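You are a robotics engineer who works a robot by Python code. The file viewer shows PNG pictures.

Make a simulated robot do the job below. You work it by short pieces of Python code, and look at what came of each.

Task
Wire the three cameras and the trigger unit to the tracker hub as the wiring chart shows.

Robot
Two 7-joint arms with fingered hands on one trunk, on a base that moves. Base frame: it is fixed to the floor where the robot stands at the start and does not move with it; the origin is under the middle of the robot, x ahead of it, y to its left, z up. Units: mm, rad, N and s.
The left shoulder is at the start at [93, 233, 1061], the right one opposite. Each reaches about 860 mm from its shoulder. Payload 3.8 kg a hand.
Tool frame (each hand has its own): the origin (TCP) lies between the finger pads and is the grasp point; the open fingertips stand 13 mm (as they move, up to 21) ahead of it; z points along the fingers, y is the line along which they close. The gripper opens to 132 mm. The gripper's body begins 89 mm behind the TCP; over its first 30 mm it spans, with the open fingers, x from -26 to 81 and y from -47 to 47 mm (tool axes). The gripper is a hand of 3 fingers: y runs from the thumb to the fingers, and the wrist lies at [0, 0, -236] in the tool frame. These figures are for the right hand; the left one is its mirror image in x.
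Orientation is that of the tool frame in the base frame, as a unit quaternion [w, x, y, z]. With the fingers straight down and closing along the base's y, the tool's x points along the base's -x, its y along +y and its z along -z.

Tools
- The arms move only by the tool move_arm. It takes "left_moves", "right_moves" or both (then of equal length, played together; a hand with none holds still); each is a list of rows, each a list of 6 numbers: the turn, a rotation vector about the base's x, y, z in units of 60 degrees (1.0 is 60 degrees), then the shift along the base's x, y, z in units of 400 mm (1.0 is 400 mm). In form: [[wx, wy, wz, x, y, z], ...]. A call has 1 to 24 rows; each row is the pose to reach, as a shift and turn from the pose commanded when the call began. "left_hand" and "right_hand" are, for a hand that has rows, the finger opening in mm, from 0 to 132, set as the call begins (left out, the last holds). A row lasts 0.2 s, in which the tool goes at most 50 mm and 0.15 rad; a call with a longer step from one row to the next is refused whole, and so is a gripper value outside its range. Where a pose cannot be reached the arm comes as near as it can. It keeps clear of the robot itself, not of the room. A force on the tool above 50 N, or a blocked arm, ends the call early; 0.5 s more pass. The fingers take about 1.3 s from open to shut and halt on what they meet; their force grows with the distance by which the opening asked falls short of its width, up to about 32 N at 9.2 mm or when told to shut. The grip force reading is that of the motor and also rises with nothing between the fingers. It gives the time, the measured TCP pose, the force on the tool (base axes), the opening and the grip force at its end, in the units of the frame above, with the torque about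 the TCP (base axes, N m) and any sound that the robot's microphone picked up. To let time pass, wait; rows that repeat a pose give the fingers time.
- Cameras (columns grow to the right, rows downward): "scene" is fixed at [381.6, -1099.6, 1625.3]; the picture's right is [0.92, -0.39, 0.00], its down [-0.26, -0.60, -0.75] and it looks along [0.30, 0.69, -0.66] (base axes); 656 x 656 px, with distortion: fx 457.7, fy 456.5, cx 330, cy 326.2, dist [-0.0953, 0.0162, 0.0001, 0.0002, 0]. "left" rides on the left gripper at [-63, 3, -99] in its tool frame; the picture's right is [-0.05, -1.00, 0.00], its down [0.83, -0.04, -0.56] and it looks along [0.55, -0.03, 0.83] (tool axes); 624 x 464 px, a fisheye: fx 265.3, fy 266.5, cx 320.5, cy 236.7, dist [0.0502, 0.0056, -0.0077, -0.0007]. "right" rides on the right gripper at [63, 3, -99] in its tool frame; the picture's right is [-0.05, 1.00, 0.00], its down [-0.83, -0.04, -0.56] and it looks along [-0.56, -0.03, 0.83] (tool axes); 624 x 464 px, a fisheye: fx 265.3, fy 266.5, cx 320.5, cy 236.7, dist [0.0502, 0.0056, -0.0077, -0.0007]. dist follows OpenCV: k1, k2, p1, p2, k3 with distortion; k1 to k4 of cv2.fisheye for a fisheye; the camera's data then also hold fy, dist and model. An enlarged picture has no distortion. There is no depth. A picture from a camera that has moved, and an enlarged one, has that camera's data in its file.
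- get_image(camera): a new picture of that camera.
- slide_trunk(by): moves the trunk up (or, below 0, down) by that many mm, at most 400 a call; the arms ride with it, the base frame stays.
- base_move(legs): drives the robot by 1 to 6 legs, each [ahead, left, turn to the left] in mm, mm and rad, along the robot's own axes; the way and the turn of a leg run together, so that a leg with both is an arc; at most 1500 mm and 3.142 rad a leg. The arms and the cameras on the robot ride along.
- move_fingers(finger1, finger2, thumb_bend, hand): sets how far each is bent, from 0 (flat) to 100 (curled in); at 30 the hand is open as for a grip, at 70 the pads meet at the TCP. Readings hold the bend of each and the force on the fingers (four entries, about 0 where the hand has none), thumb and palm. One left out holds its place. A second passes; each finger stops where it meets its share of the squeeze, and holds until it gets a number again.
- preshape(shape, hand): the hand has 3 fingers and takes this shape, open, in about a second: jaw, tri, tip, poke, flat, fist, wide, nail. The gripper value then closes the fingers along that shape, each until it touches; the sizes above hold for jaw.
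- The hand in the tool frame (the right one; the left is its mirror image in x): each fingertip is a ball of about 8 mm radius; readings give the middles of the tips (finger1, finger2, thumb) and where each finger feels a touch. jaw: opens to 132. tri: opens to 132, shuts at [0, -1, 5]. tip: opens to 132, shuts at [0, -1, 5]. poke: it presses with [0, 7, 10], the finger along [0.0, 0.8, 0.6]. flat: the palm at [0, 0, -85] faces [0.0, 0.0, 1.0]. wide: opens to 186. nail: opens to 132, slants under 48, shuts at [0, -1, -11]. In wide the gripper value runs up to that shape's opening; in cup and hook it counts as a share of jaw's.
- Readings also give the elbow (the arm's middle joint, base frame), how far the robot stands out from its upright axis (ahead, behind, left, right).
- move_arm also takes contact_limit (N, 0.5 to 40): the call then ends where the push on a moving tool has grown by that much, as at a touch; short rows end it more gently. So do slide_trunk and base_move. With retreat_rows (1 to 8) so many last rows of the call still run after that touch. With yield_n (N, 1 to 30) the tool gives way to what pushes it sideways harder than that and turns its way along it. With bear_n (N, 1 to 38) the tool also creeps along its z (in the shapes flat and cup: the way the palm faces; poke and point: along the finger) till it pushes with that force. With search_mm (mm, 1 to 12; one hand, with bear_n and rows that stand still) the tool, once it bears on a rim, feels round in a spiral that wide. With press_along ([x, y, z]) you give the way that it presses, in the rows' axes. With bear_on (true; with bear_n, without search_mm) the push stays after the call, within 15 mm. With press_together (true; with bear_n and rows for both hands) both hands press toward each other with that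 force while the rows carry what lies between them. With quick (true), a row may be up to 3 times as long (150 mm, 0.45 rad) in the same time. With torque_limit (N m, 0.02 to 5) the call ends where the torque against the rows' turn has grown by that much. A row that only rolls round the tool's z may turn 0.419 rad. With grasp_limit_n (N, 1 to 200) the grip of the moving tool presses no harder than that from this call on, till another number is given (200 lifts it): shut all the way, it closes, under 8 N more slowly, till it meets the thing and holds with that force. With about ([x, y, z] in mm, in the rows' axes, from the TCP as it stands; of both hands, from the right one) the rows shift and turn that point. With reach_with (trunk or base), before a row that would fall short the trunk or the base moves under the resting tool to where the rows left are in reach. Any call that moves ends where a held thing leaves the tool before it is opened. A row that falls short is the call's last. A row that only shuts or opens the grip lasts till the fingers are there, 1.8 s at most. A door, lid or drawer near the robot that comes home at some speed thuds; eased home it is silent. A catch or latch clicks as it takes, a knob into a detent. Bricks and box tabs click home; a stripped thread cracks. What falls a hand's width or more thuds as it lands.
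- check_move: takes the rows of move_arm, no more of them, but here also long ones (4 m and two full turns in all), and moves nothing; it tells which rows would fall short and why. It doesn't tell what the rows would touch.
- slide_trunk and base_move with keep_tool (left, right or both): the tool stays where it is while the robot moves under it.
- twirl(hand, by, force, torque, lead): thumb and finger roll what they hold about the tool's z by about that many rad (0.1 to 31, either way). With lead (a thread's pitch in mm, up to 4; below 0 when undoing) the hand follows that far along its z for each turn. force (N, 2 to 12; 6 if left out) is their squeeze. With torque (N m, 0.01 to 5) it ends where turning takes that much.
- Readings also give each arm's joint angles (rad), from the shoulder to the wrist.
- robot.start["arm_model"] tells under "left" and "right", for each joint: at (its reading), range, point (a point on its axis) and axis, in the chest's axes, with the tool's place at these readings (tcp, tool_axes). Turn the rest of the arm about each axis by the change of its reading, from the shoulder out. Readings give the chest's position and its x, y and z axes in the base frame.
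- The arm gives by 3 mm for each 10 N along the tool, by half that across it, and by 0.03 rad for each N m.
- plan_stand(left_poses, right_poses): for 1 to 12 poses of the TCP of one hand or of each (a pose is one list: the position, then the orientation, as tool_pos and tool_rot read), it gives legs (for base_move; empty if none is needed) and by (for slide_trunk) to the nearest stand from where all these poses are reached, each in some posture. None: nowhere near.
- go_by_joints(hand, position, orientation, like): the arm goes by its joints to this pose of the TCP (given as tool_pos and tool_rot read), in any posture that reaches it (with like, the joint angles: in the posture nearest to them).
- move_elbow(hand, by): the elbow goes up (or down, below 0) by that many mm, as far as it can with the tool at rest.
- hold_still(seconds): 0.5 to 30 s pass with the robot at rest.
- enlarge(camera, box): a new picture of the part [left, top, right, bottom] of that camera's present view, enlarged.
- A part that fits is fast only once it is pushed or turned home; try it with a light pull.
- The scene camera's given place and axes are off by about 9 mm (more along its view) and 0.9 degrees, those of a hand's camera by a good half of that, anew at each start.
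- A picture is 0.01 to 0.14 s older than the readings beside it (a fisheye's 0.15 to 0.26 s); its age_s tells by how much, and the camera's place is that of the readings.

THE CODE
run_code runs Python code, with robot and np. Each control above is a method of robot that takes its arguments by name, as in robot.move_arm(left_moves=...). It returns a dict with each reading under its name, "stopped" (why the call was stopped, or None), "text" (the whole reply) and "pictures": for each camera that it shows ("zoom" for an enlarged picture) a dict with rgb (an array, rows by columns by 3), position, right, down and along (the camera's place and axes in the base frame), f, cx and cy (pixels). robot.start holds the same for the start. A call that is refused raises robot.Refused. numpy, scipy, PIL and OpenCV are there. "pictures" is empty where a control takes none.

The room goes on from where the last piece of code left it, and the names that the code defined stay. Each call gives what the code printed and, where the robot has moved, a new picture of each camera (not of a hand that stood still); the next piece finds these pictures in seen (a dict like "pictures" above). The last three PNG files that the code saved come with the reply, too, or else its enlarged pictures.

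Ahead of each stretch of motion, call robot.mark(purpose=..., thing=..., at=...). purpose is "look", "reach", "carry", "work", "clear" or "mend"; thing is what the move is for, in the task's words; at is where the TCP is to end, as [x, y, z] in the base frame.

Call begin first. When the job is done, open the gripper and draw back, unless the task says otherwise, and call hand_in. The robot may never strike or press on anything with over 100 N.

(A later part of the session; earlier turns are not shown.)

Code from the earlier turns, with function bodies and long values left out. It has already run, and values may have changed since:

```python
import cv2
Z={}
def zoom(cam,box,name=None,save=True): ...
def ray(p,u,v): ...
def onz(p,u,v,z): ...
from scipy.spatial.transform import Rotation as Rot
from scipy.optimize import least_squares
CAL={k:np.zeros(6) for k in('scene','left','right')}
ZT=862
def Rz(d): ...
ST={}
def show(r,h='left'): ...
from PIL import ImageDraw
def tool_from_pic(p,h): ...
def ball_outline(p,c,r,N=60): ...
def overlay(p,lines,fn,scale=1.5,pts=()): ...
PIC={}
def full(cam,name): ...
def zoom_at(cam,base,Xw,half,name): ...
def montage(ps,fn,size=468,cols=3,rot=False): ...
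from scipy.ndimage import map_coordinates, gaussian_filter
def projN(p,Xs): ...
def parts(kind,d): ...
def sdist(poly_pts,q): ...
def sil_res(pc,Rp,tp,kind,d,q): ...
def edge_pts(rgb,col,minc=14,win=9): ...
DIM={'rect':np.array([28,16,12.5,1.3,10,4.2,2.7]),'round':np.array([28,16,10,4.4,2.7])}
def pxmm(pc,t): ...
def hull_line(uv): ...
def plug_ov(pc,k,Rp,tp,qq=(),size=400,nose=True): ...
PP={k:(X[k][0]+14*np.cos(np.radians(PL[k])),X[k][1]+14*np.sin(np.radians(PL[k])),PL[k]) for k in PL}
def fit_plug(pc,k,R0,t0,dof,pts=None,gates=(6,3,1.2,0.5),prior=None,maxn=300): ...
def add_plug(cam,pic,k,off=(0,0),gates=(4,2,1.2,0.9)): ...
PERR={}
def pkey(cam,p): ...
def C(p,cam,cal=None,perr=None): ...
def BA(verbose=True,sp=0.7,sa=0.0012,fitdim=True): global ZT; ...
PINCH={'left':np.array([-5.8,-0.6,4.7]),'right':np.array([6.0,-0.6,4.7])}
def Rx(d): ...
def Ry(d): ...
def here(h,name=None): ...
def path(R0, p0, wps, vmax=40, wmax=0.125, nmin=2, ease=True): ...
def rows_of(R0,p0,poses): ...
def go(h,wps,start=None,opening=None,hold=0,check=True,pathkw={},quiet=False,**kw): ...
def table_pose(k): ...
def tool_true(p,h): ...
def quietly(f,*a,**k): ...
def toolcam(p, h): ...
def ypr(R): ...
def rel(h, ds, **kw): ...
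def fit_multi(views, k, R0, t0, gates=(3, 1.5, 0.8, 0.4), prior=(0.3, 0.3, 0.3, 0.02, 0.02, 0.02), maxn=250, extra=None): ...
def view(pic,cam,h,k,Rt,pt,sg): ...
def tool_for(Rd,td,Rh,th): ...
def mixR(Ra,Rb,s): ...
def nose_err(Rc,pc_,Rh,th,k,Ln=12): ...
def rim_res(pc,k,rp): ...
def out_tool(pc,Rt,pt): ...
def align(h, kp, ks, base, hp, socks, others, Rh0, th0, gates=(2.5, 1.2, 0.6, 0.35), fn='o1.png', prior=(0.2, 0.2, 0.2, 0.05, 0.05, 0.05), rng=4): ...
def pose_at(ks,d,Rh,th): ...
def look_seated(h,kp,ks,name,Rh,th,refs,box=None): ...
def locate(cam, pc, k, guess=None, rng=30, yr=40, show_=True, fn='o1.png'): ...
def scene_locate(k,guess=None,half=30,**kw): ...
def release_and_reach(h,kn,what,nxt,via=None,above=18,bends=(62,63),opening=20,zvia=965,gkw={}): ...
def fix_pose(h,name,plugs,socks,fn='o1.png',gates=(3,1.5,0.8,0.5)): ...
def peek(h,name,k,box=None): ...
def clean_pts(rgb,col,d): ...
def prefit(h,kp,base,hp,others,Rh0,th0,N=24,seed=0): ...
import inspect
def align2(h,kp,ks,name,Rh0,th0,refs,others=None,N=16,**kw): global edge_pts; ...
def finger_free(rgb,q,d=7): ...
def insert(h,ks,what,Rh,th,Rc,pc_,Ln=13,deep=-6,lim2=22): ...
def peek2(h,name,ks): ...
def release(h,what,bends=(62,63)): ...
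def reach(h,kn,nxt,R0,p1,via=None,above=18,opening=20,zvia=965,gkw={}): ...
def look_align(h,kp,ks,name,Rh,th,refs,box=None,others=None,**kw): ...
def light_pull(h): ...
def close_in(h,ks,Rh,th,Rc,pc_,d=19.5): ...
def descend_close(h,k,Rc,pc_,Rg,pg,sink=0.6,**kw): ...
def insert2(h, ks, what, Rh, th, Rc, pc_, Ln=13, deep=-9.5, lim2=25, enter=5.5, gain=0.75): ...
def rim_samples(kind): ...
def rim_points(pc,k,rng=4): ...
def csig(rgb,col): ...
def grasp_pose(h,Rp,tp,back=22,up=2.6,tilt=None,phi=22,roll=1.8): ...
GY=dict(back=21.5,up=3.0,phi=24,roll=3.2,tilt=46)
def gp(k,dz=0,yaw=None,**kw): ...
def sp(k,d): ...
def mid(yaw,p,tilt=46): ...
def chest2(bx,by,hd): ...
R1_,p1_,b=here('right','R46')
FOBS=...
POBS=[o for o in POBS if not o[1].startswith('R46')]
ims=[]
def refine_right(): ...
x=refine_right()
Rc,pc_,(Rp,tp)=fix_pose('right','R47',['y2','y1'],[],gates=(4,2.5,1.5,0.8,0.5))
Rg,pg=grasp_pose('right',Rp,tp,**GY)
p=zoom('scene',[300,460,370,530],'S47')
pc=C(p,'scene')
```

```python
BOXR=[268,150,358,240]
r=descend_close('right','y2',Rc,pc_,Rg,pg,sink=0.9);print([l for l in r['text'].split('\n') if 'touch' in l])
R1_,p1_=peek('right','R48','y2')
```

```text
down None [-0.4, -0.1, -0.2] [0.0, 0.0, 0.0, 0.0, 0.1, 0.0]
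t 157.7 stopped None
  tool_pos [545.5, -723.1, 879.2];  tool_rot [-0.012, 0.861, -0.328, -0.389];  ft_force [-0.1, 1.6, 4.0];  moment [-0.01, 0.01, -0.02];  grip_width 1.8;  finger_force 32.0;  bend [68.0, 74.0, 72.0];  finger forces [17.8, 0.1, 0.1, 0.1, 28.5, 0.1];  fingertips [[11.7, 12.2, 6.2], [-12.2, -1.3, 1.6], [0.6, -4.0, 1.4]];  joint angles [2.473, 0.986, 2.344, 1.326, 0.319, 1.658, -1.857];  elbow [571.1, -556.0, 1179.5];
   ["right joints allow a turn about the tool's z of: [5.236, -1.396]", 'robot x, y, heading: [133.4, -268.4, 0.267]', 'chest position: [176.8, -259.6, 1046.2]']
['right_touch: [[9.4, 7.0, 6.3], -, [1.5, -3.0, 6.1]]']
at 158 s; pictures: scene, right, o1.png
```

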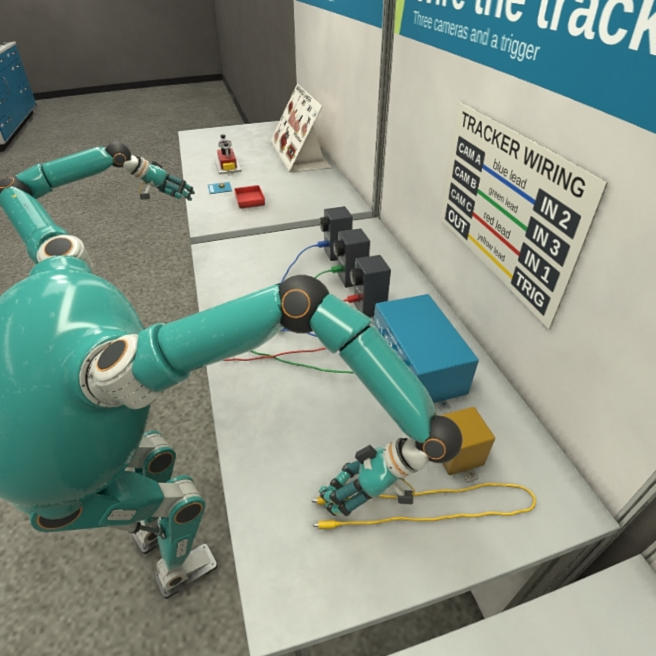

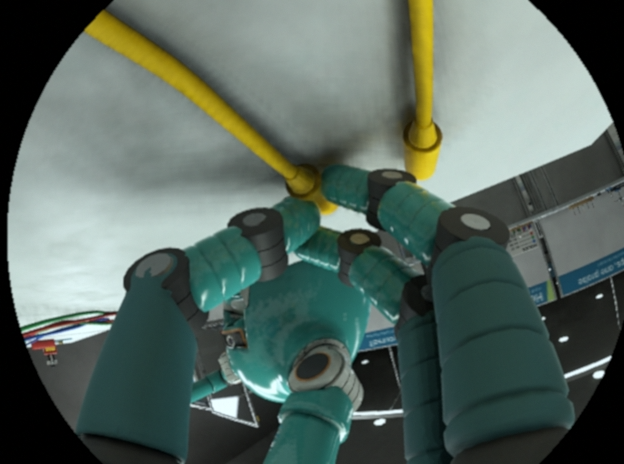

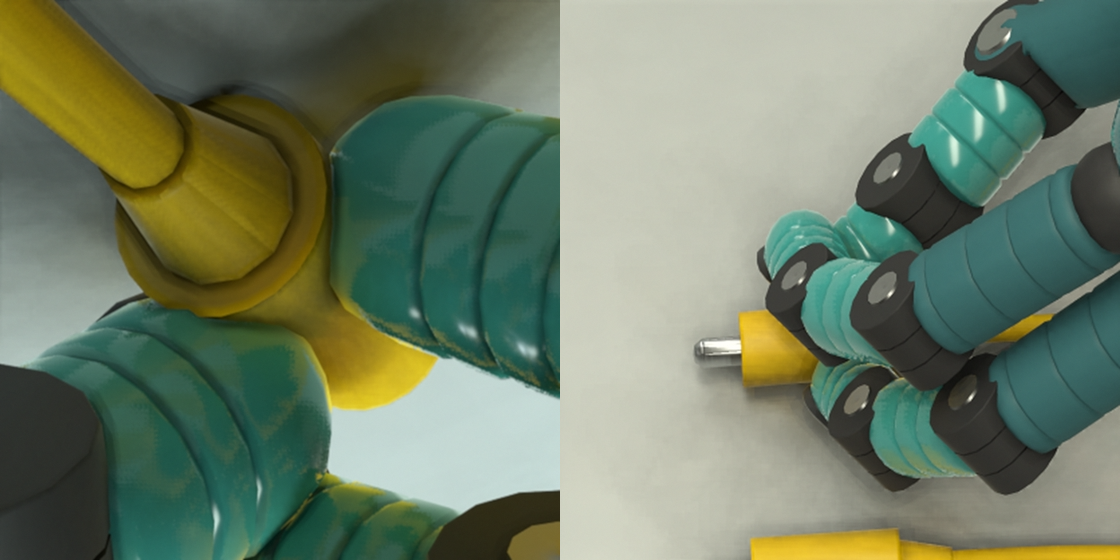

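```python
Rp,tp=table_pose('y2');R0h=Rg.T@Rp;t0h=Rg.T@(tp-pg)
Rq_,tq_,info,ims=fit_multi([view(Z['R48_f'],'right','right','y2',R1_,p1_,0.01),view(Z['R48_s'],'scene','right','y2',R1_,p1_,2.0)],'y2',R0h,t0h,prior=(0.3,0.3,0.3,5,0.02,0.02))
print(info,ypr(R1_@Rq_),[Rq_.T@(np.array(c)-tq_) for c in ST['right_fingertips']],R0h.T@(tq_-t0h));montage(ims,'o1.png',500)
print('touch',[Rq_.T@(np.array(c)-tq_) for c in([9.4,7.0,6.3],[1.5,-3.0,6.1])])
```

```text
{'rms': [0.39, 0.13], 'n': [266, 29], 'sd': array([1.16, 0.25, 0.62, 0.23, 0.94, 0.65]), 'off': array([-0.  ,  0.  ,  0.  ,  4.39, -0.21, -3.21])} [159.09  -9.24  -0.13] [array([-24.48,  15.02,   4.02]), array([-13.28,  -5.89,  18.56]), array([-23.78,  -3.93,  11.  ])] [ 4.31 -1.9   0.94]
touch [array([-24.23,   9.35,   4.23]), array([-21.36,  -2.78,   6.91])]
at 158 s; pictures: o1.png
```

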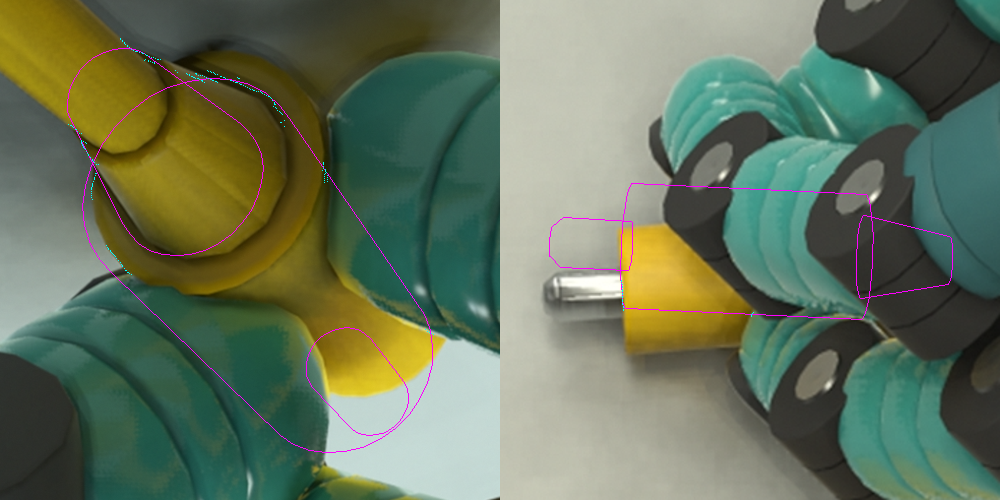

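```python
pcs=C(Z['R48_s'],'scene');q=finger_free(pcs['rgb'],edge_pts(pcs['rgb'],'y',minc=10),4)
S=pcs['rgb'].shape[0]/560
for nm,(u,v) in dict(pin=(695-560,351),front=(742-560,349)).items(): print(nm,onz(pcs,u*S,v*S,ZT+7))
a_=onz(pcs,(695-560)*S,351*S,ZT+7);b_=onz(pcs,(742-560)*S,349*S,ZT+7)
hc=toolcam(Z['R48_f'],'right');S2=624/560
man=np.array([(116,215),(120,255),(140,292),(240,94),(275,105),(305,132),(322,165),(345,408),(375,407),(405,394),(428,372)])*S2
Rw0=Rz(160.5);tw0=b_
def f_(x):
    Rw=Rz(160.5+x[2])@Ry(x[6]);tw=tw0+[x[0],x[1],x[7]];pt=p1_+x[3:6];R,t=R1_.T@Rw,R1_.T@(tw-pt)
    e=sdist(projN(hc,parts('round',DIM['round'])[0]@R.T+t),man)/pxmm(hc,t)
    e2=np.r_[(projN(pcs,tw+Rw[:,0]*9.3)[0]-[(695-560)*S,351*S]),(projN(pcs,tw)[0]-[(742-560)*S,349*S])]/pxmm(pcs,tw)
    return np.r_[e/0.15,e2/0.2,(x[3:6]-[-1.3,-1.8,1.2])/1.0,x[6]/2,x[7]/0.5]
s=least_squares(f_,np.zeros(8));x=s.x;print(x,s.fun.round(1))
Rw=Rz(160.5+x[2])@Ry(x[6]);tw=tw0+[x[0],x[1],x[7]];Rq_,tq_=R1_.T@Rw,R1_.T@(tw-p1_-x[3:6])
print('tips',[Rq_.T@(np.array(c)-tq_) for c in ST['right_fingertips']],'touch',[Rq_.T@(np.array(c)-tq_) for c in([9.4,7.0,6.3],[1.5,-3.0,6.1])])
montage([plug_ov(hc,'y2',Rq_,tq_,man,560),plug_ov(pcs,'y2',Rw,tw,[],560)],'o1.png',560)
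```

```text
pin [ 517.13 -718.24  868.46]
front [ 525.81 -721.5   868.46]
[ 0.05  0.17  1.61 -0.46 -2.77  0.71 -0.8   0.04] [-1.6 -0.6  1.   1.4  1.4  0.8 -4.7 -0.9 -0.2  0.3  0.4 -0.1  0.8 -0.1 -0.9  0.8 -1.  -0.5 -0.4  0.1]
tips [array([-20.25,  12.75,   2.85]), array([-12.42,  -8.57,  18.94]), array([-21.58,  -6.15,   9.92])] touch [array([-20.33,   7.07,   3.11]), array([-18.53,  -5.16,   6.22])]
at 158 s; pictures: o1.png
```

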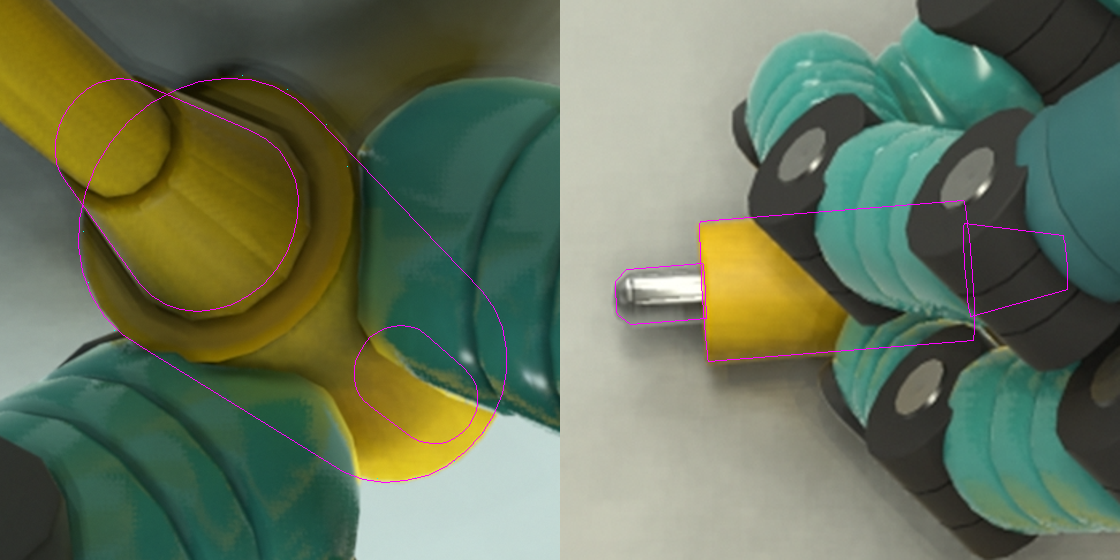

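```python
robot.mark(purpose='mend',thing='yellow lead, first plug',at=[float(v) for v in pg])
r=rel('right',[[0,0,0]]*3,right_hand=16.5);show(r,'right')
R1_,p1_=peek('right','R49','y2')
```

```text
t 159.7 stopped None
  tool_pos [545.5, -723.1, 879.2];  tool_rot [-0.012, 0.861, -0.328, -0.388];  ft_force [-0.5, -0.1, -0.1];  moment [-0.02, 0.0, 0.0];  grip_width 17.0;  finger_force 0.1;  bend [65.0, 65.0, 64.0];  finger forces [0.1, 0.1, 0.0, 0.1, 0.1, 0.0];  fingertips [[11.7, 17.5, 5.7], [-11.4, 15.9, 5.5], [-0.2, -17.0, 3.0]];  joint angles [2.475, 0.986, 2.342, 1.33, 0.319, 1.658, -1.857];  elbow [571.2, -557.2, 1179.8];
   ["right joints allow a turn about the tool's z of: [5.236, -1.396]", 'robot x, y, heading: [133.4, -268.5, 0.267]', 'chest position: [177.1, -259.9, 1046.2]']
at 160 s; pictures: scene, right, o1.png
```

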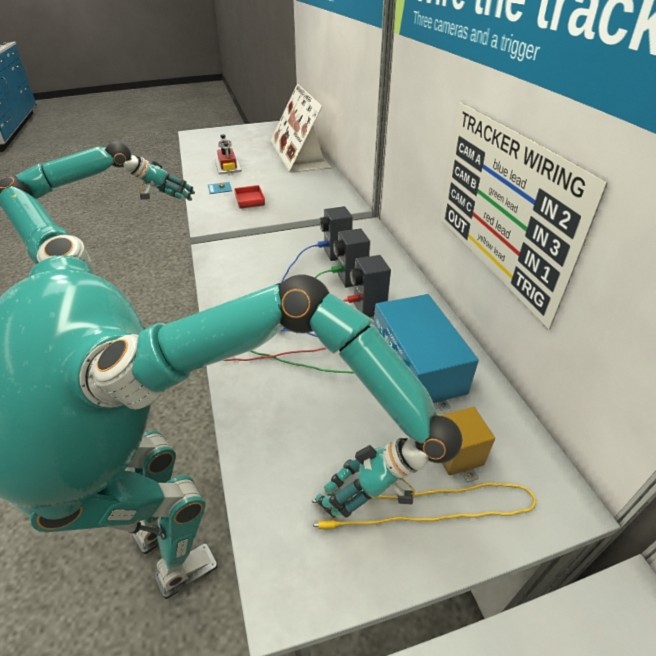

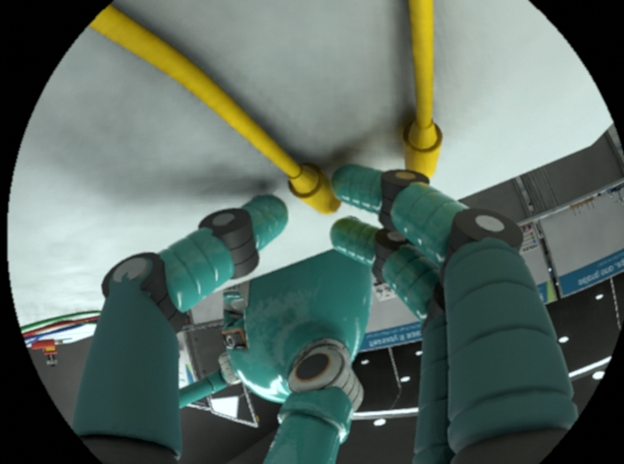

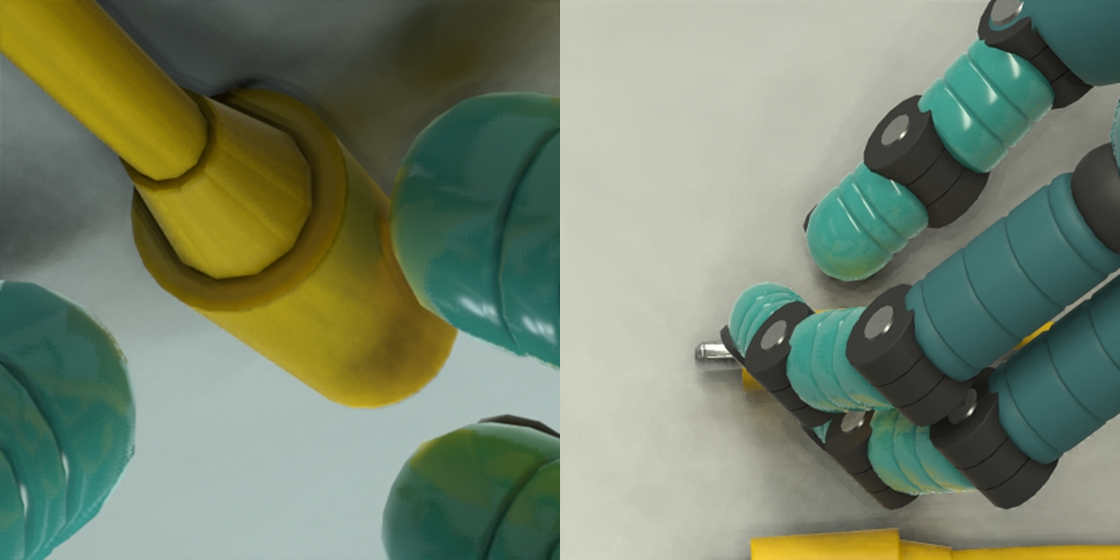

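```python
PP['y2']=(tw[0],tw[1],162.0)
Rc,pc_,(Rp,tp)=fix_pose('right','R50',['y2','y1'],[],gates=(4,2.5,1.5,0.8,0.5))
TIPS_R=[np.array(c) for c in([12,17.0,5.2],[-12,16.2,5.2],[0.1,-17.2,3.4])]
print([Rp.T@(pc_+Rc@c-tp) for c in TIPS_R],ypr(Rp))
```

```text
pose err [-0.66 -1.71  0.51] [-0.02 -0.    0.02] sd [0.54 0.37 0.23] plug err [-0.13 -0.25 -0.45  0.24  0.54 -0.07] [(158, 0.16), (163, 0.15)] []
[array([-19.42,  15.91,   4.09]), array([-4.45,  6.15, 20.13]), array([-23.38, -20.11,   5.38])] [161.55   0.     0.  ]
at 160 s; pictures: o1.png
```

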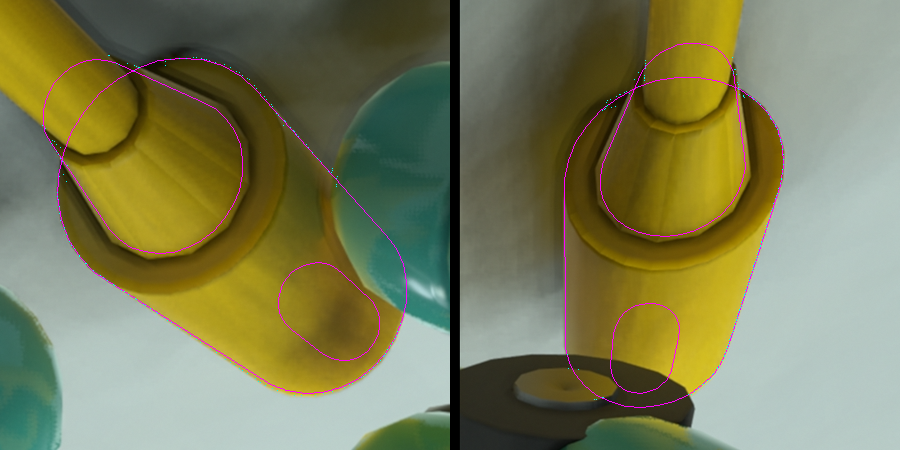

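```python
s_=Rp[:,1]*1.8
r=rel('right',[s_+[0,0,-1.2],s_+[0,0,-2.2],s_+[0,0,-3.2],s_+[0,0,-4.2],s_+[0,0,-4.2],s_+[0,0,-4.2]],contact_limit=5);show(r,'right');print([l for l in r['text'].split('\n') if 'touch' in l])
Rc,pc_,(Rp,tp)=fix_pose('right','R51',['y2','y1'],[],gates=(4,2.5,1.5,0.8,0.5))
print([Rp.T@(pc_+Rc@np.array(c)-tp) for c in TIPS_R],[Rp.T@(pc_+Rc@np.array(c)-tp) for c in r['right_fingertips']])
```

```text
t 160.9 stopped stopped in row 3 (right hand): the force on the tool changed by as much as was asked; the commanded pose now lies on the row's line, as far along as the tool got
  tool_pos [544.9, -724.4, 877.6];  tool_rot [-0.013, 0.861, -0.327, -0.388];  ft_force [0.0, -0.4, 2.4];  moment [0.05, -0.04, -0.01];  grip_width 16.0;  finger_force 0.1;  bend [65.0, 65.0, 65.0];  finger forces [0.0, 0.1, 0.0, 0.1, 1.9, 0.1];  fingertips [[11.7, 17.5, 5.7], [-11.4, 15.9, 5.5], [-0.2, -17.0, 3.0]];  joint angles [2.473, 0.99, 2.344, 1.328, 0.319, 1.656, -1.859];  elbow [570.3, -559.1, 1181.0];
   ["right joints allow a turn about the tool's z of: [5.236, -1.396]", 'robot x, y, heading: [133.4, -268.5, 0.267]', 'chest position: [177.0, -259.8, 1046.2]', "stopped in row 3 (right hand): the force on the tool changed by as much as was asked; the commanded pose now lies on the row's line, as far along as the tool got"]
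['right_touch: [-, -, [4.8, -19.2, 14.3]]']
pose err [ 0.38 -2.34 -0.16] [-0.01 -0.    0.02] sd [0.52 0.38 0.21] plug err [-0.24 -0.2  -0.55  0.17  0.61  0.06] [(160, 0.13), (153, 0.18)] []
[array([-19.2 ,  16.83,   2.97]), array([-4.22,  7.12, 19.02]), array([-23.1 , -19.19,   4.3 ])] [array([-18.51,  17.16,   2.94]), array([-4.48,  7.05, 18.34]), array([-23.13, -19.09,   4.82])]
at 161 s; pictures: scene, o1.png
```

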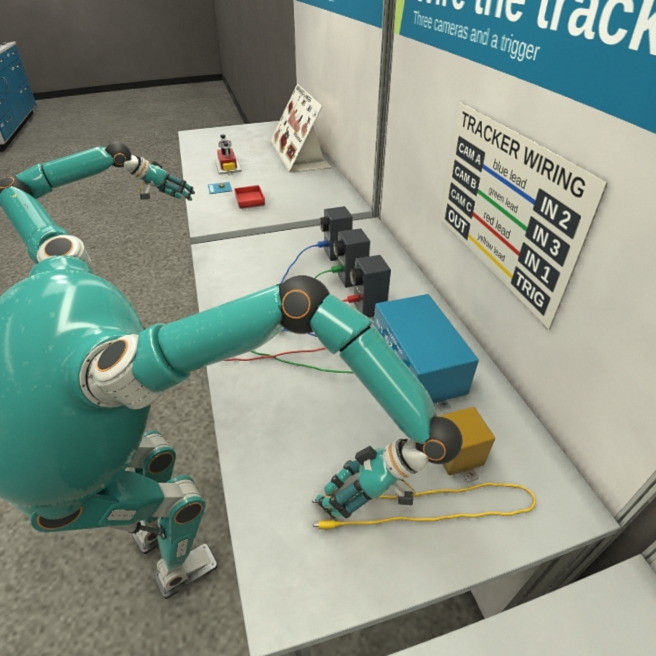

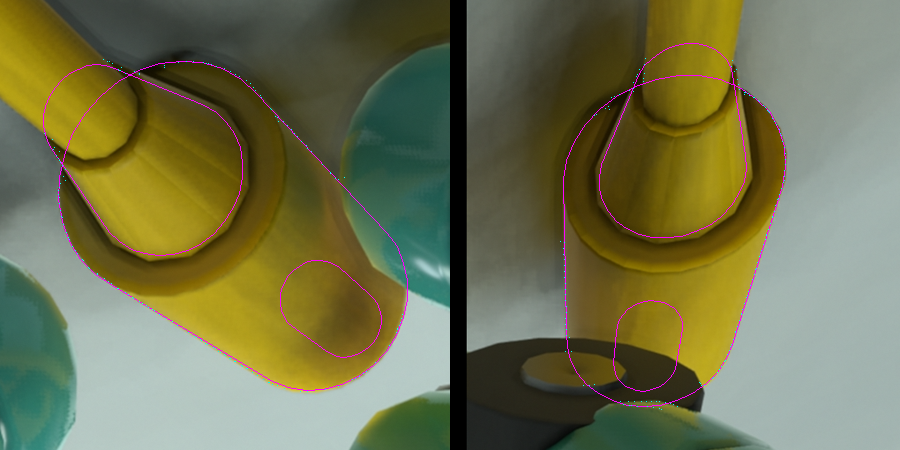

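```python
r=rel('right',[[0,0,-0.3],[0,0,-0.6],[0,0,-0.8],[0,0,-0.8],[0,0,-0.8]],right_hand=0,grasp_limit_n=7.5);show(r,'right');print([l for l in r['text'].split('\n') if 'touch' in l])
R1_,p1_=peek('right','R52','y2')
```

```text
t 162.4 stopped None
  tool_pos [545.8, -725.2, 878.5];  tool_rot [-0.012, 0.86, -0.329, -0.389];  ft_force [-0.1, 0.1, 4.1];  moment [-0.07, 0.06, 0.0];  grip_width 3.2;  finger_force 7.9;  bend [66.0, 73.0, 69.0];  finger forces [9.6, 0.0, 0.0, 0.0, 5.2, 0.0];  fingertips [[11.7, 14.4, 6.1], [-11.9, 3.6, 2.4], [-0.4, -9.2, 2.8]];  joint angles [2.47, 0.99, 2.342, 1.325, 0.318, 1.658, -1.859];  elbow [571.9, -558.7, 1182.8];
   ["right joints allow a turn about the tool's z of: [5.236, -1.396]", 'robot x, y, heading: [133.4, -268.5, 0.267]', 'chest position: [176.9, -259.7, 1046.2]']
['right_touch: [[13.2, 10.0, 11.4], -, [3.1, -3.5, 5.1]]']
at 162 s; pictures: scene, right, o1.png
```

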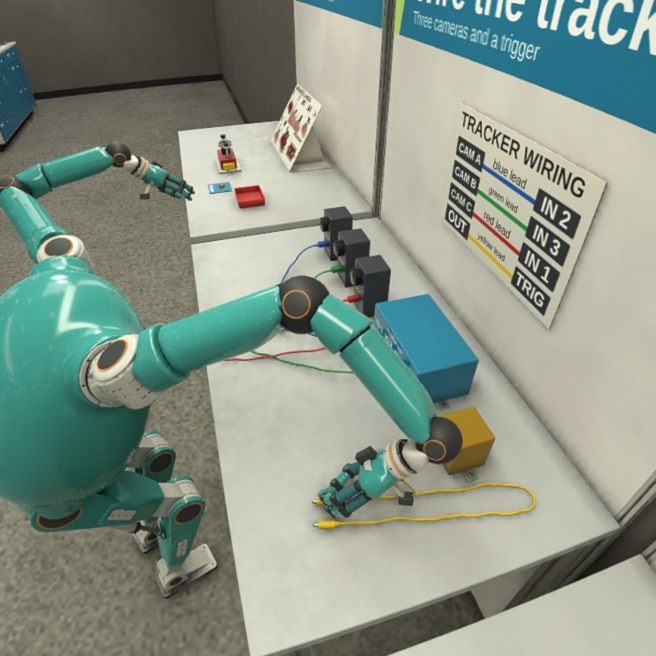

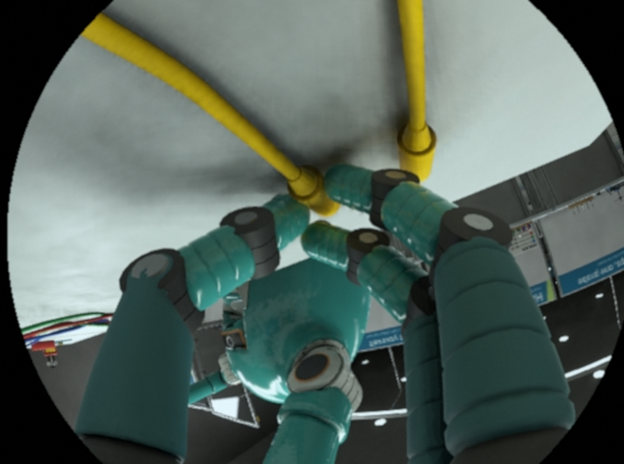

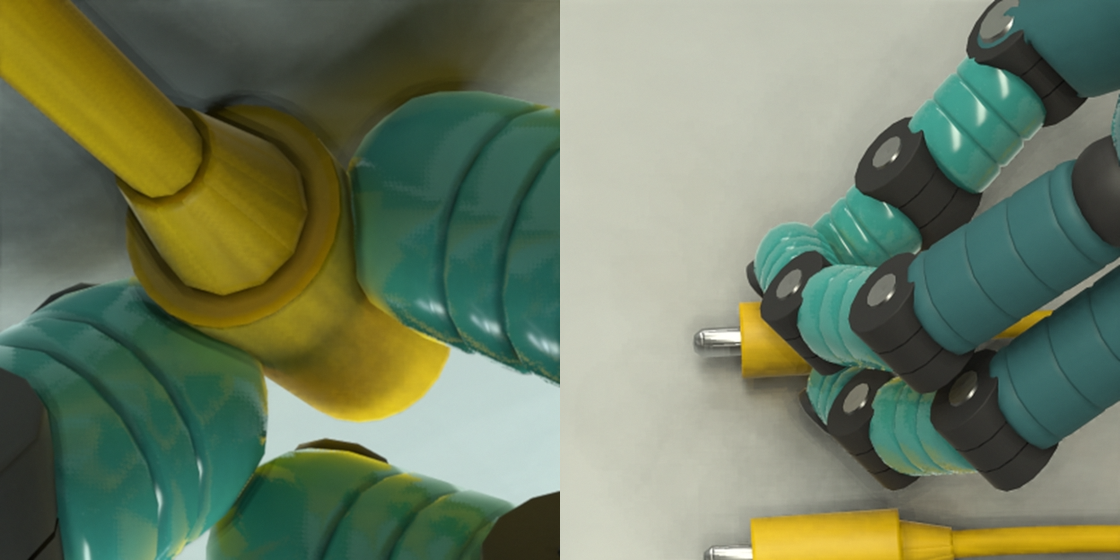

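```python
Rc,pc_,(Rp,tp)=fix_pose('right','R53',['y2','y1'],[],gates=(4,2.5,1.5,0.8,0.5),fn='o2.png')
Rh,th=Rc.T@Rp,Rc.T@(tp-pc_);print([Rh.T@(np.array(c)-th) for c in ST['right_fingertips']])
Rt,pt=pose_at('OUT',26,Rh,th)
robot.mark(purpose='carry',thing='yellow lead, plug for OUT',at=[float(v) for v in pt])
r=rel('right',[[0,0,6],[0,0,14],[0,0,22],[0,0,24],[0,0,24]]);show(r,'right');print([l for l in r['text'].split('\n') if 'touch' in l])
zoom('right',BOXR,'R54_f');zoom('scene',[300,465,360,525],'R54_s');montage([Z['R54_f'],Z['R54_s']],'o1.png',560)
```

```text
pose err [ 0.97 -0.24 -0.12] [-0.03 -0.01  0.01] sd [0.55 0.39 0.24] plug err [-0.84 -0.91 -0.54  0.67  0.95 -0.05] [(156, 0.29), (167, 0.18)] []
[array([-20.19,  14.31,   2.72]), array([-11.05,  -4.37,  18.68]), array([-21.85, -11.91,   7.61])]
t 163.5 stopped None
  tool_pos [545.0, -724.8, 900.1];  tool_rot [-0.012, 0.861, -0.328, -0.388];  ft_force [0.4, -0.5, -1.3];  moment [0.0, -0.01, 0.03];  grip_width 2.0;  finger_force 3.4;  bend [67.0, 71.0, 69.0];  finger forces [3.2, 0.1, 0.0, 0.0, 2.9, 0.1];  fingertips [[11.9, 11.6, 6.1], [-11.7, 6.3, 3.3], [0.0, -10.5, 3.5]];  joint angles [2.519, 0.981, 2.295, 1.325, 0.304, 1.695, -1.871];  elbow [569.0, -555.4, 1194.7];
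   ["right joints allow a turn about the tool's z of: [5.236, -1.396]", 'robot x, y, heading: [133.4, -268.5, 0.267]', 'chest position: [177.1, -259.9, 1046.2]']
['right_touch: [[9.8, 6.6, 7.6], -, [4.5, -6.7, 6.7]]']
at 164 s; pictures: scene, right, o2.png, o1.png
```

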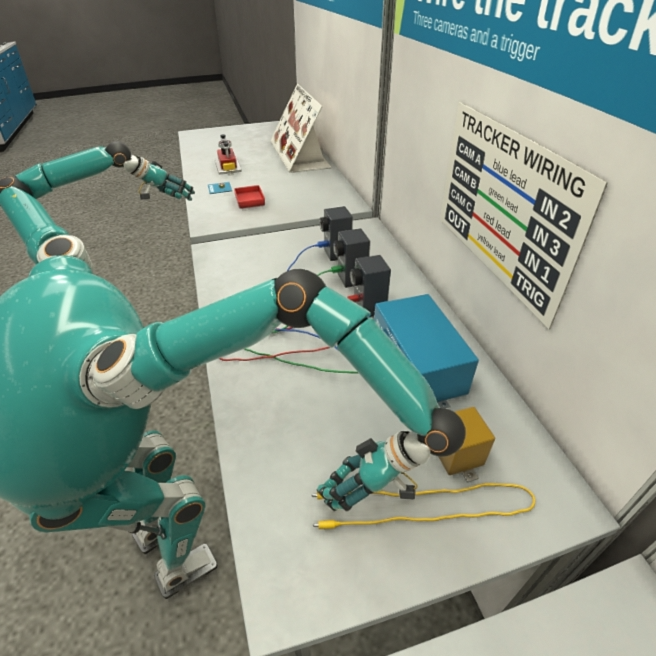

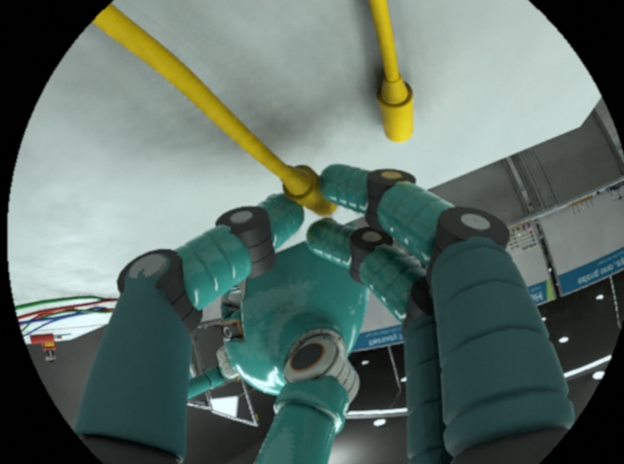

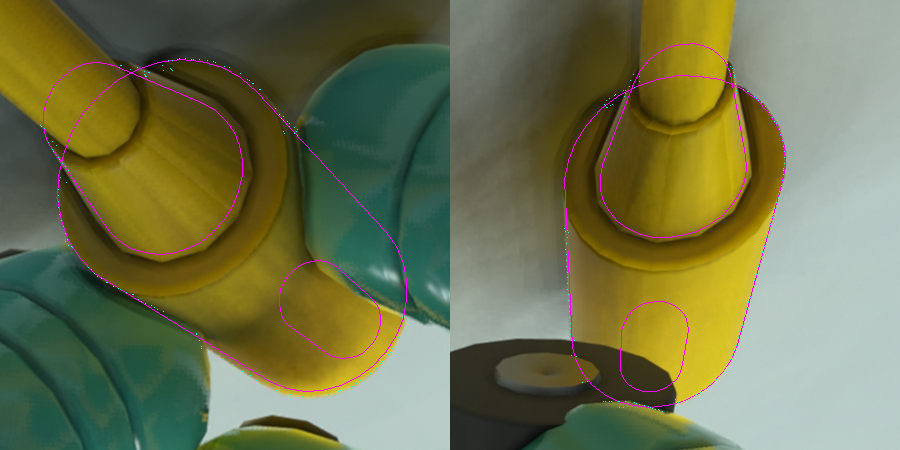

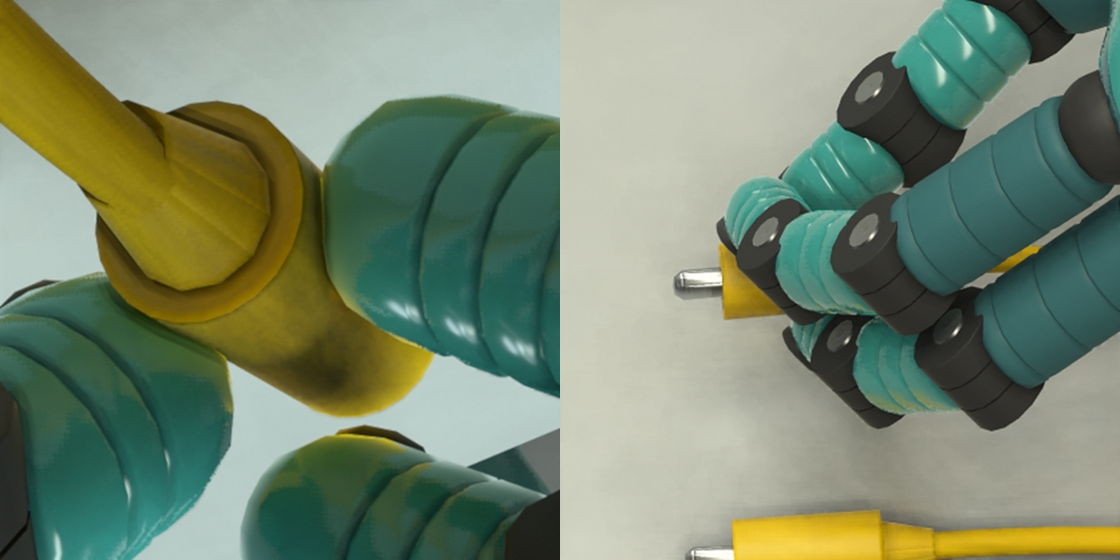

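```python
import inspect
from PIL import Image
bS=full('scene','S60')
Image.fromarray(bS['rgb']).resize((1312,1312),Image.LANCZOS).save('a1.png')
R0,p0,b=here('right','R60');Image.fromarray(b['rgb']).resize((1248,928),Image.LANCZOS).save('a2.png')
z=zoom('right',BOXR,'R60_f');Image.fromarray(Z['R60_f']['rgb']).save('a3.png')
print(p0)
```

```text
[ 546.31 -724.63  900.61]
at 164 s; pictures: a1.png, a2.png, a3.png
```

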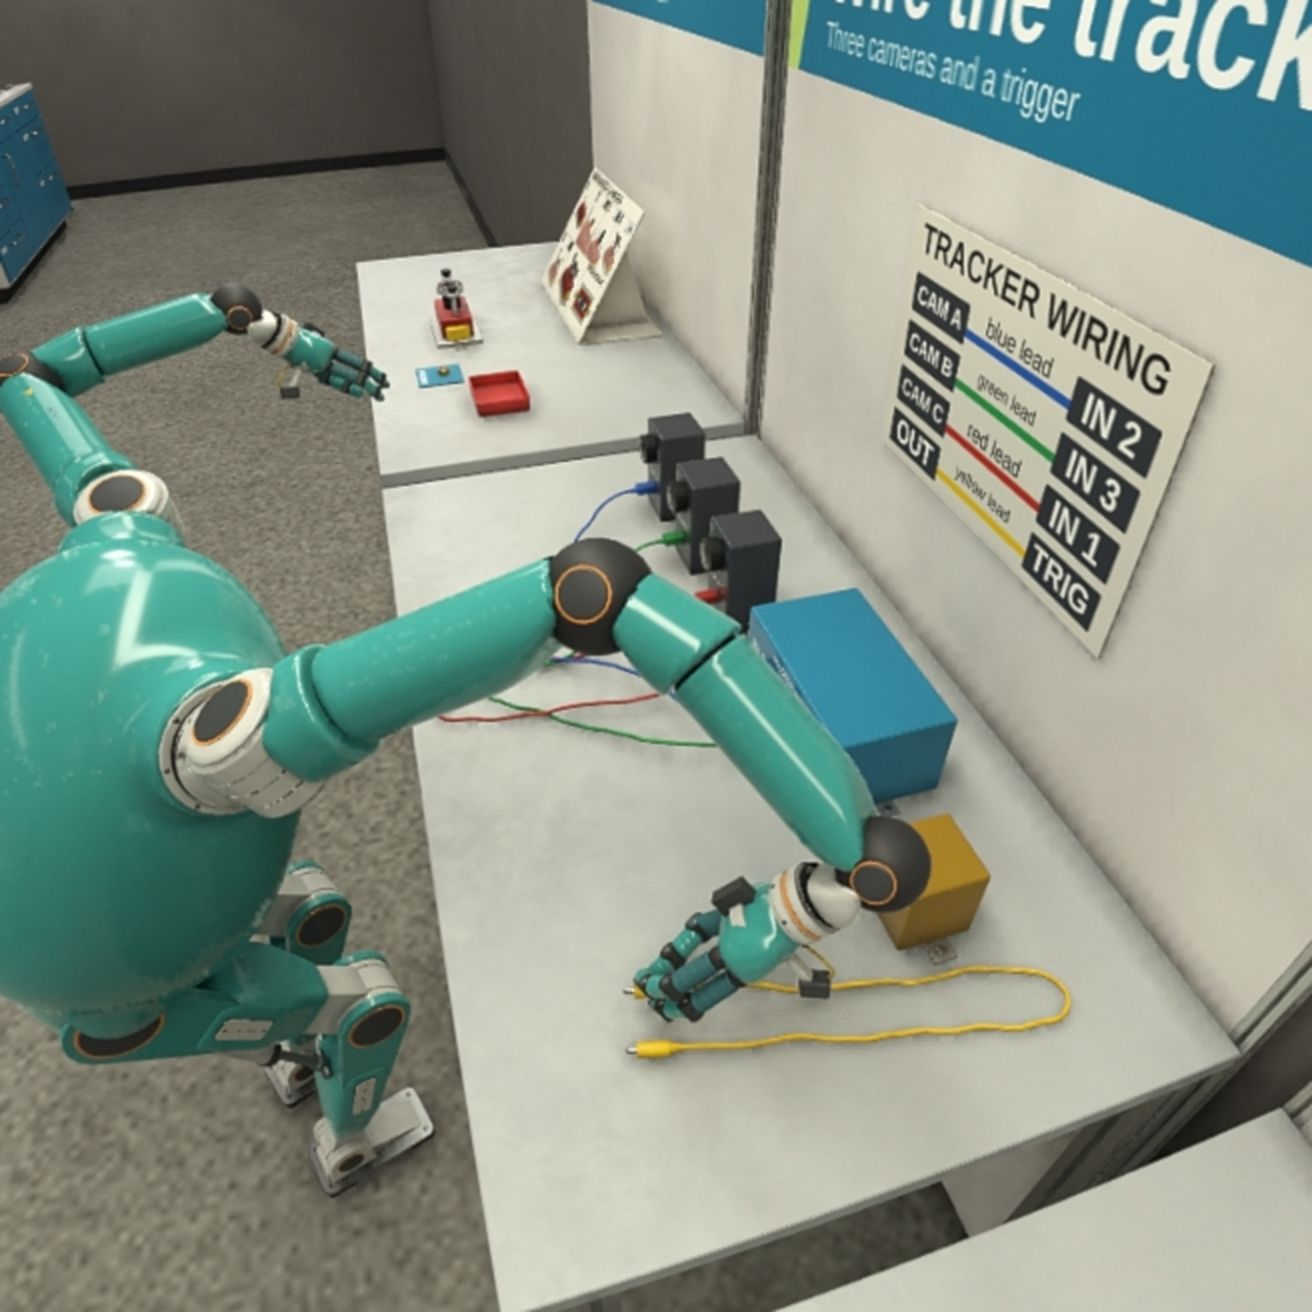

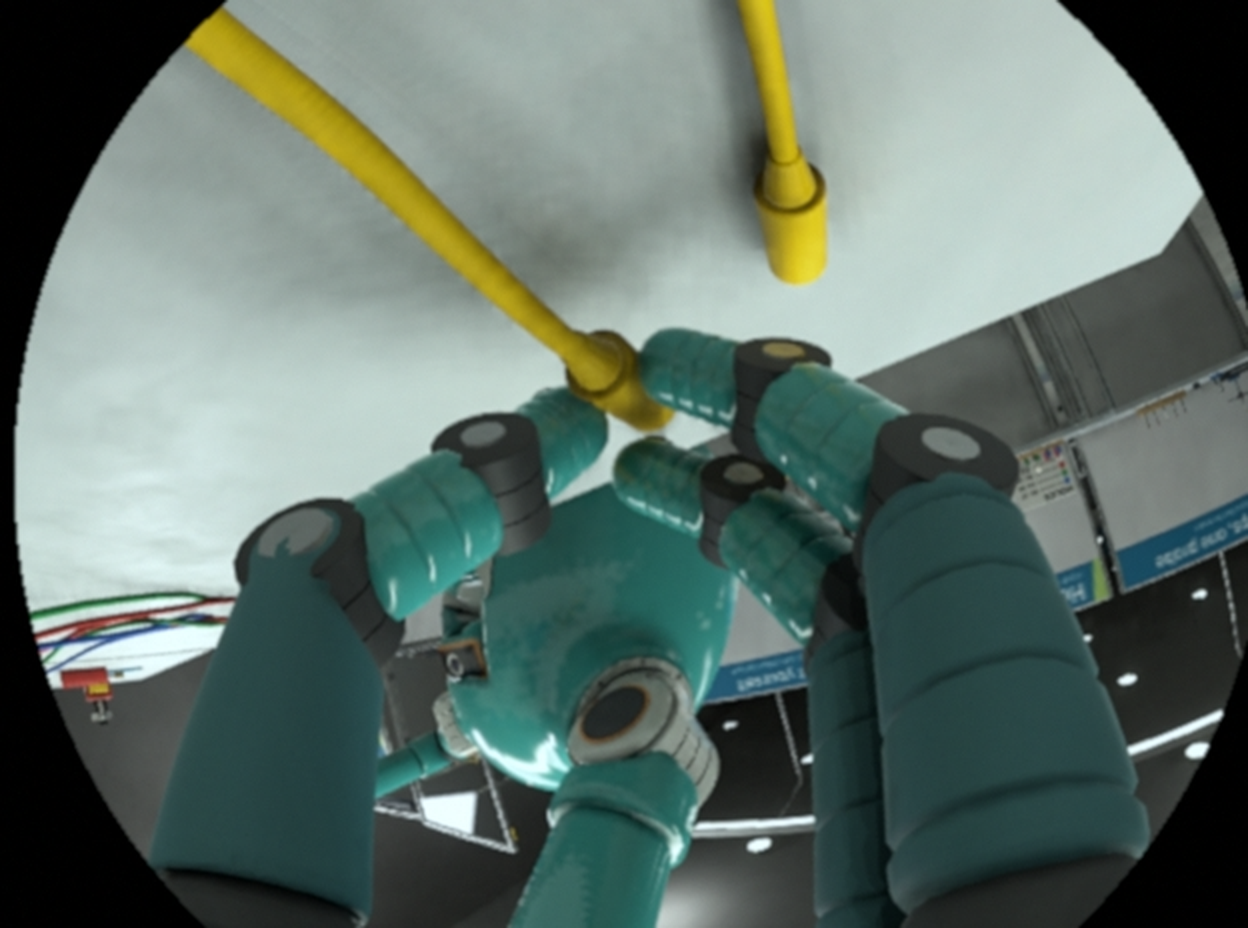

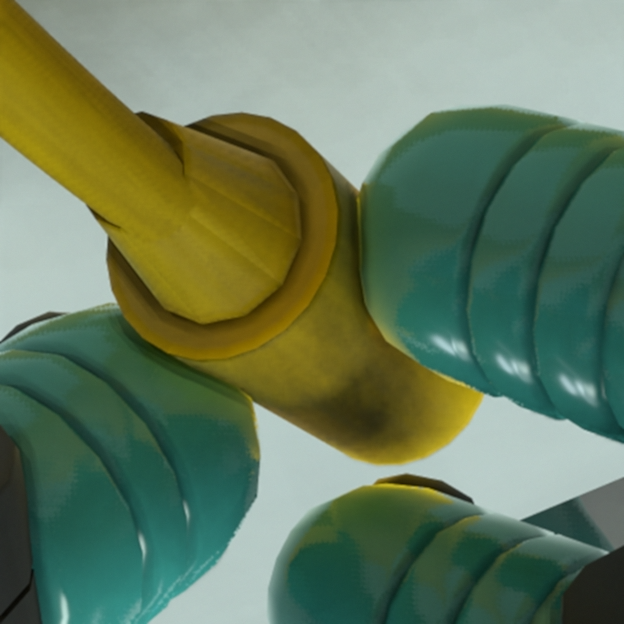

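```python
zoom_at('scene',bS,p0,30,'R60_s')
Rh1,th1=prefit('right','y2','R60','R60_f',[('scene','R60_s')],Rh,th,12)
Rt0,pt0=tool_from_pic(PIC['R60'],'right')
V=[view(Z['R60_f'],'right','right','y2',Rt0,pt0,0.01),view(Z['R60_s'],'scene','right','y2',Rt0,pt0,1.0)]
Rh2,th2,info,ims=fit_multi(V,'y2',Rh1,th1,gates=(1.5,0.8,0.4))
print(info);print(ypr(Rt0@Rh2),Rt0@th2+pt0, 'was',ypr(Rt0@Rh),Rt0@th+pt0)
tips={'f1':np.array([11.9,11.6,6.1]),'th':np.array([0,-10.5,3.5])}
print(ST['right_fingertips'])
for k,v in tips.items(): print(k,Rh2.T@(v-th2))
montage(ims,'o1.png',560)
```

```text
starts [(np.float64(72.5), [2.0, -1.4, -0.4]), (np.float64(72.4), [2.1, -1.5, -9.6]), (np.float64(71.8), [2.0, -1.4, 0.9]), (np.float64(71.2), [2.2, -1.1, 0.4])]
{'rms': [0.16, 0.15], 'n': [301, 45], 'sd': array([0.41, 0.33, 0.27, 4.92, 0.64, 0.76]), 'off': array([-0.  , -0.  ,  0.  ,  0.42,  0.15, -0.13])}
[165.52  -4.56   0.16] [ 525.96 -721.31  890.57] was [161.42   0.08  -0.19] [ 525.08 -720.73  889.1 ]
[[11.9, 11.6, 6.1], [-11.7, 6.3, 3.3], [0.0, -10.5, 3.5]]
f1 [-19.16  12.95   1.93]
th [-21.38 -11.69   6.9 ]
at 164 s; pictures: o1.png
```

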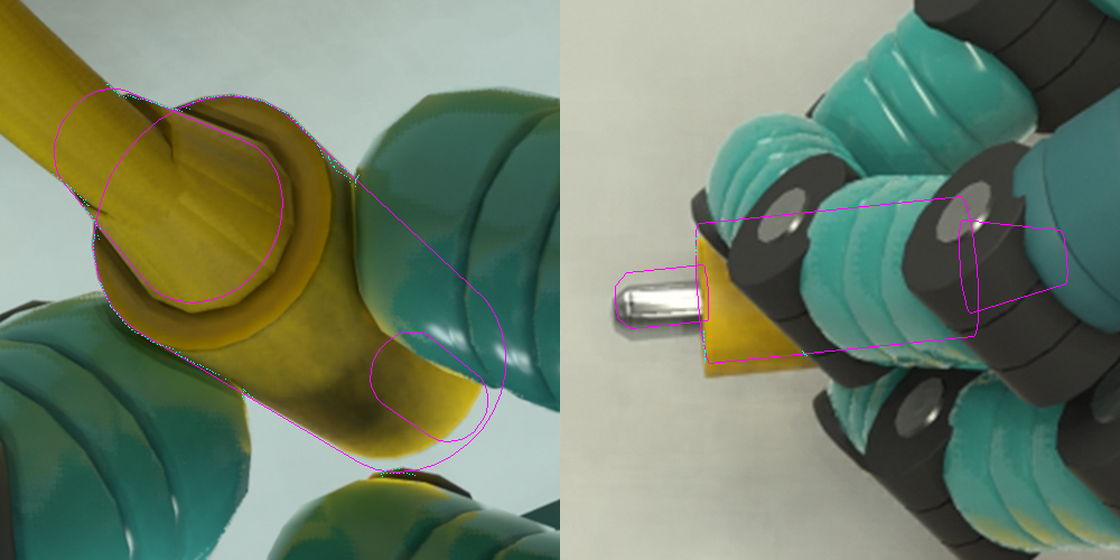

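```python
def dots(rgb,q,size=624,col=(255,0,255)):
    S=size/rgb.shape[0];im=Image.fromarray(rgb).resize((size,size),Image.BICUBIC);d=ImageDraw.Draw(im)
    for a in q: d.point(((a[0]+.5)*S-.5,(a[1]+.5)*S-.5),fill=col)
    return im
montage([dots(V[0][0]['rgb'],V[0][1]),dots(V[1][0]['rgb'],V[1][1])],'o1.png',624)
print(V[0][0]['rgb'].shape,V[1][0]['rgb'].shape)
```

```text
(624, 624, 3) (656, 656, 3)
at 164 s; pictures: o1.png
```

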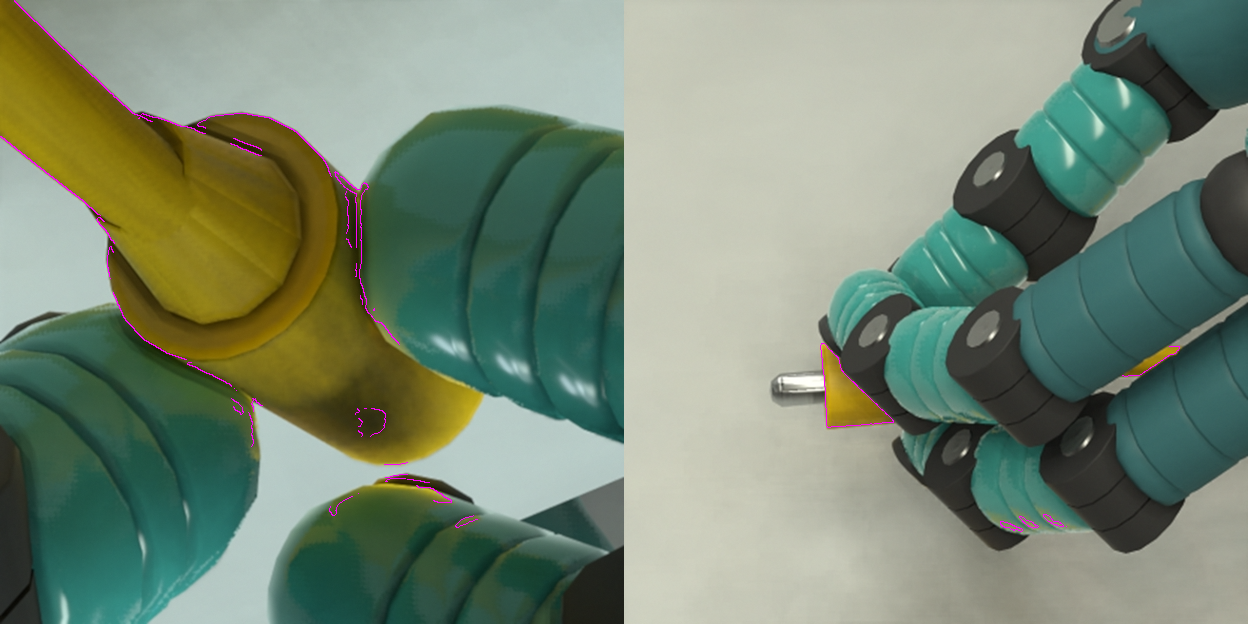

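```python
def finger_free(rgb,q,d=7):
    a=np.stack([gaussian_filter(rgb[...,i].astype(float),1.5) for i in range(3)],-1);R,G,B=a[...,0],a[...,1],a[...,2]
    t=(G-R>0.22*G)&(G-R>10)
    t=cv2.morphologyEx(t.astype(np.uint8),cv2.MORPH_OPEN,np.ones((5,5),np.uint8))
    dt=cv2.distanceTransform((1-t).astype(np.uint8),cv2.DIST_L2,3)
    return q[dt[q[:,1].astype(int),q[:,0].astype(int)]>d]
Rh1,th1=prefit('right','y2','R60','R60_f',[('scene','R60_s')],Rh,th,12)
V=[view(Z['R60_f'],'right','right','y2',Rt0,pt0,0.01),view(Z['R60_s'],'scene','right','y2',Rt0,pt0,1.0)]
Rh2,th2,info,ims=fit_multi(V,'y2',Rh1,th1,gates=(1.5,0.8,0.4))
print(info);print(ypr(Rt0@Rh2),Rt0@th2+pt0, 'was',ypr(Rt0@Rh),Rt0@th+pt0)
for k,v in tips.items(): print(k,Rh2.T@(v-th2))
montage(ims,'o1.png',560)
```

```text
starts [(np.float64(72.5), [2.0, -1.4, -0.6]), (np.float64(72.5), [2.0, -1.4, -0.5]), (np.float64(72.1), [2.0, -1.7, 0.8]), (np.float64(71.9), [2.1, -1.3, -0.2])]
{'rms': [0.13, 0.14], 'n': [321, 49], 'sd': array([0.54, 0.17, 0.18, 4.62, 0.45, 0.32]), 'off': array([-0.  , -0.  , -0.  ,  0.41,  0.28,  0.01])}
[163.39  -1.35   0.88] [ 526.11 -720.37  889.12] was [161.42   0.08  -0.19] [ 525.08 -720.73  889.1 ]
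f1 [-19.8   13.2    2.15]
th [-21.37 -11.46   7.27]
at 164 s; pictures: o1.png
```

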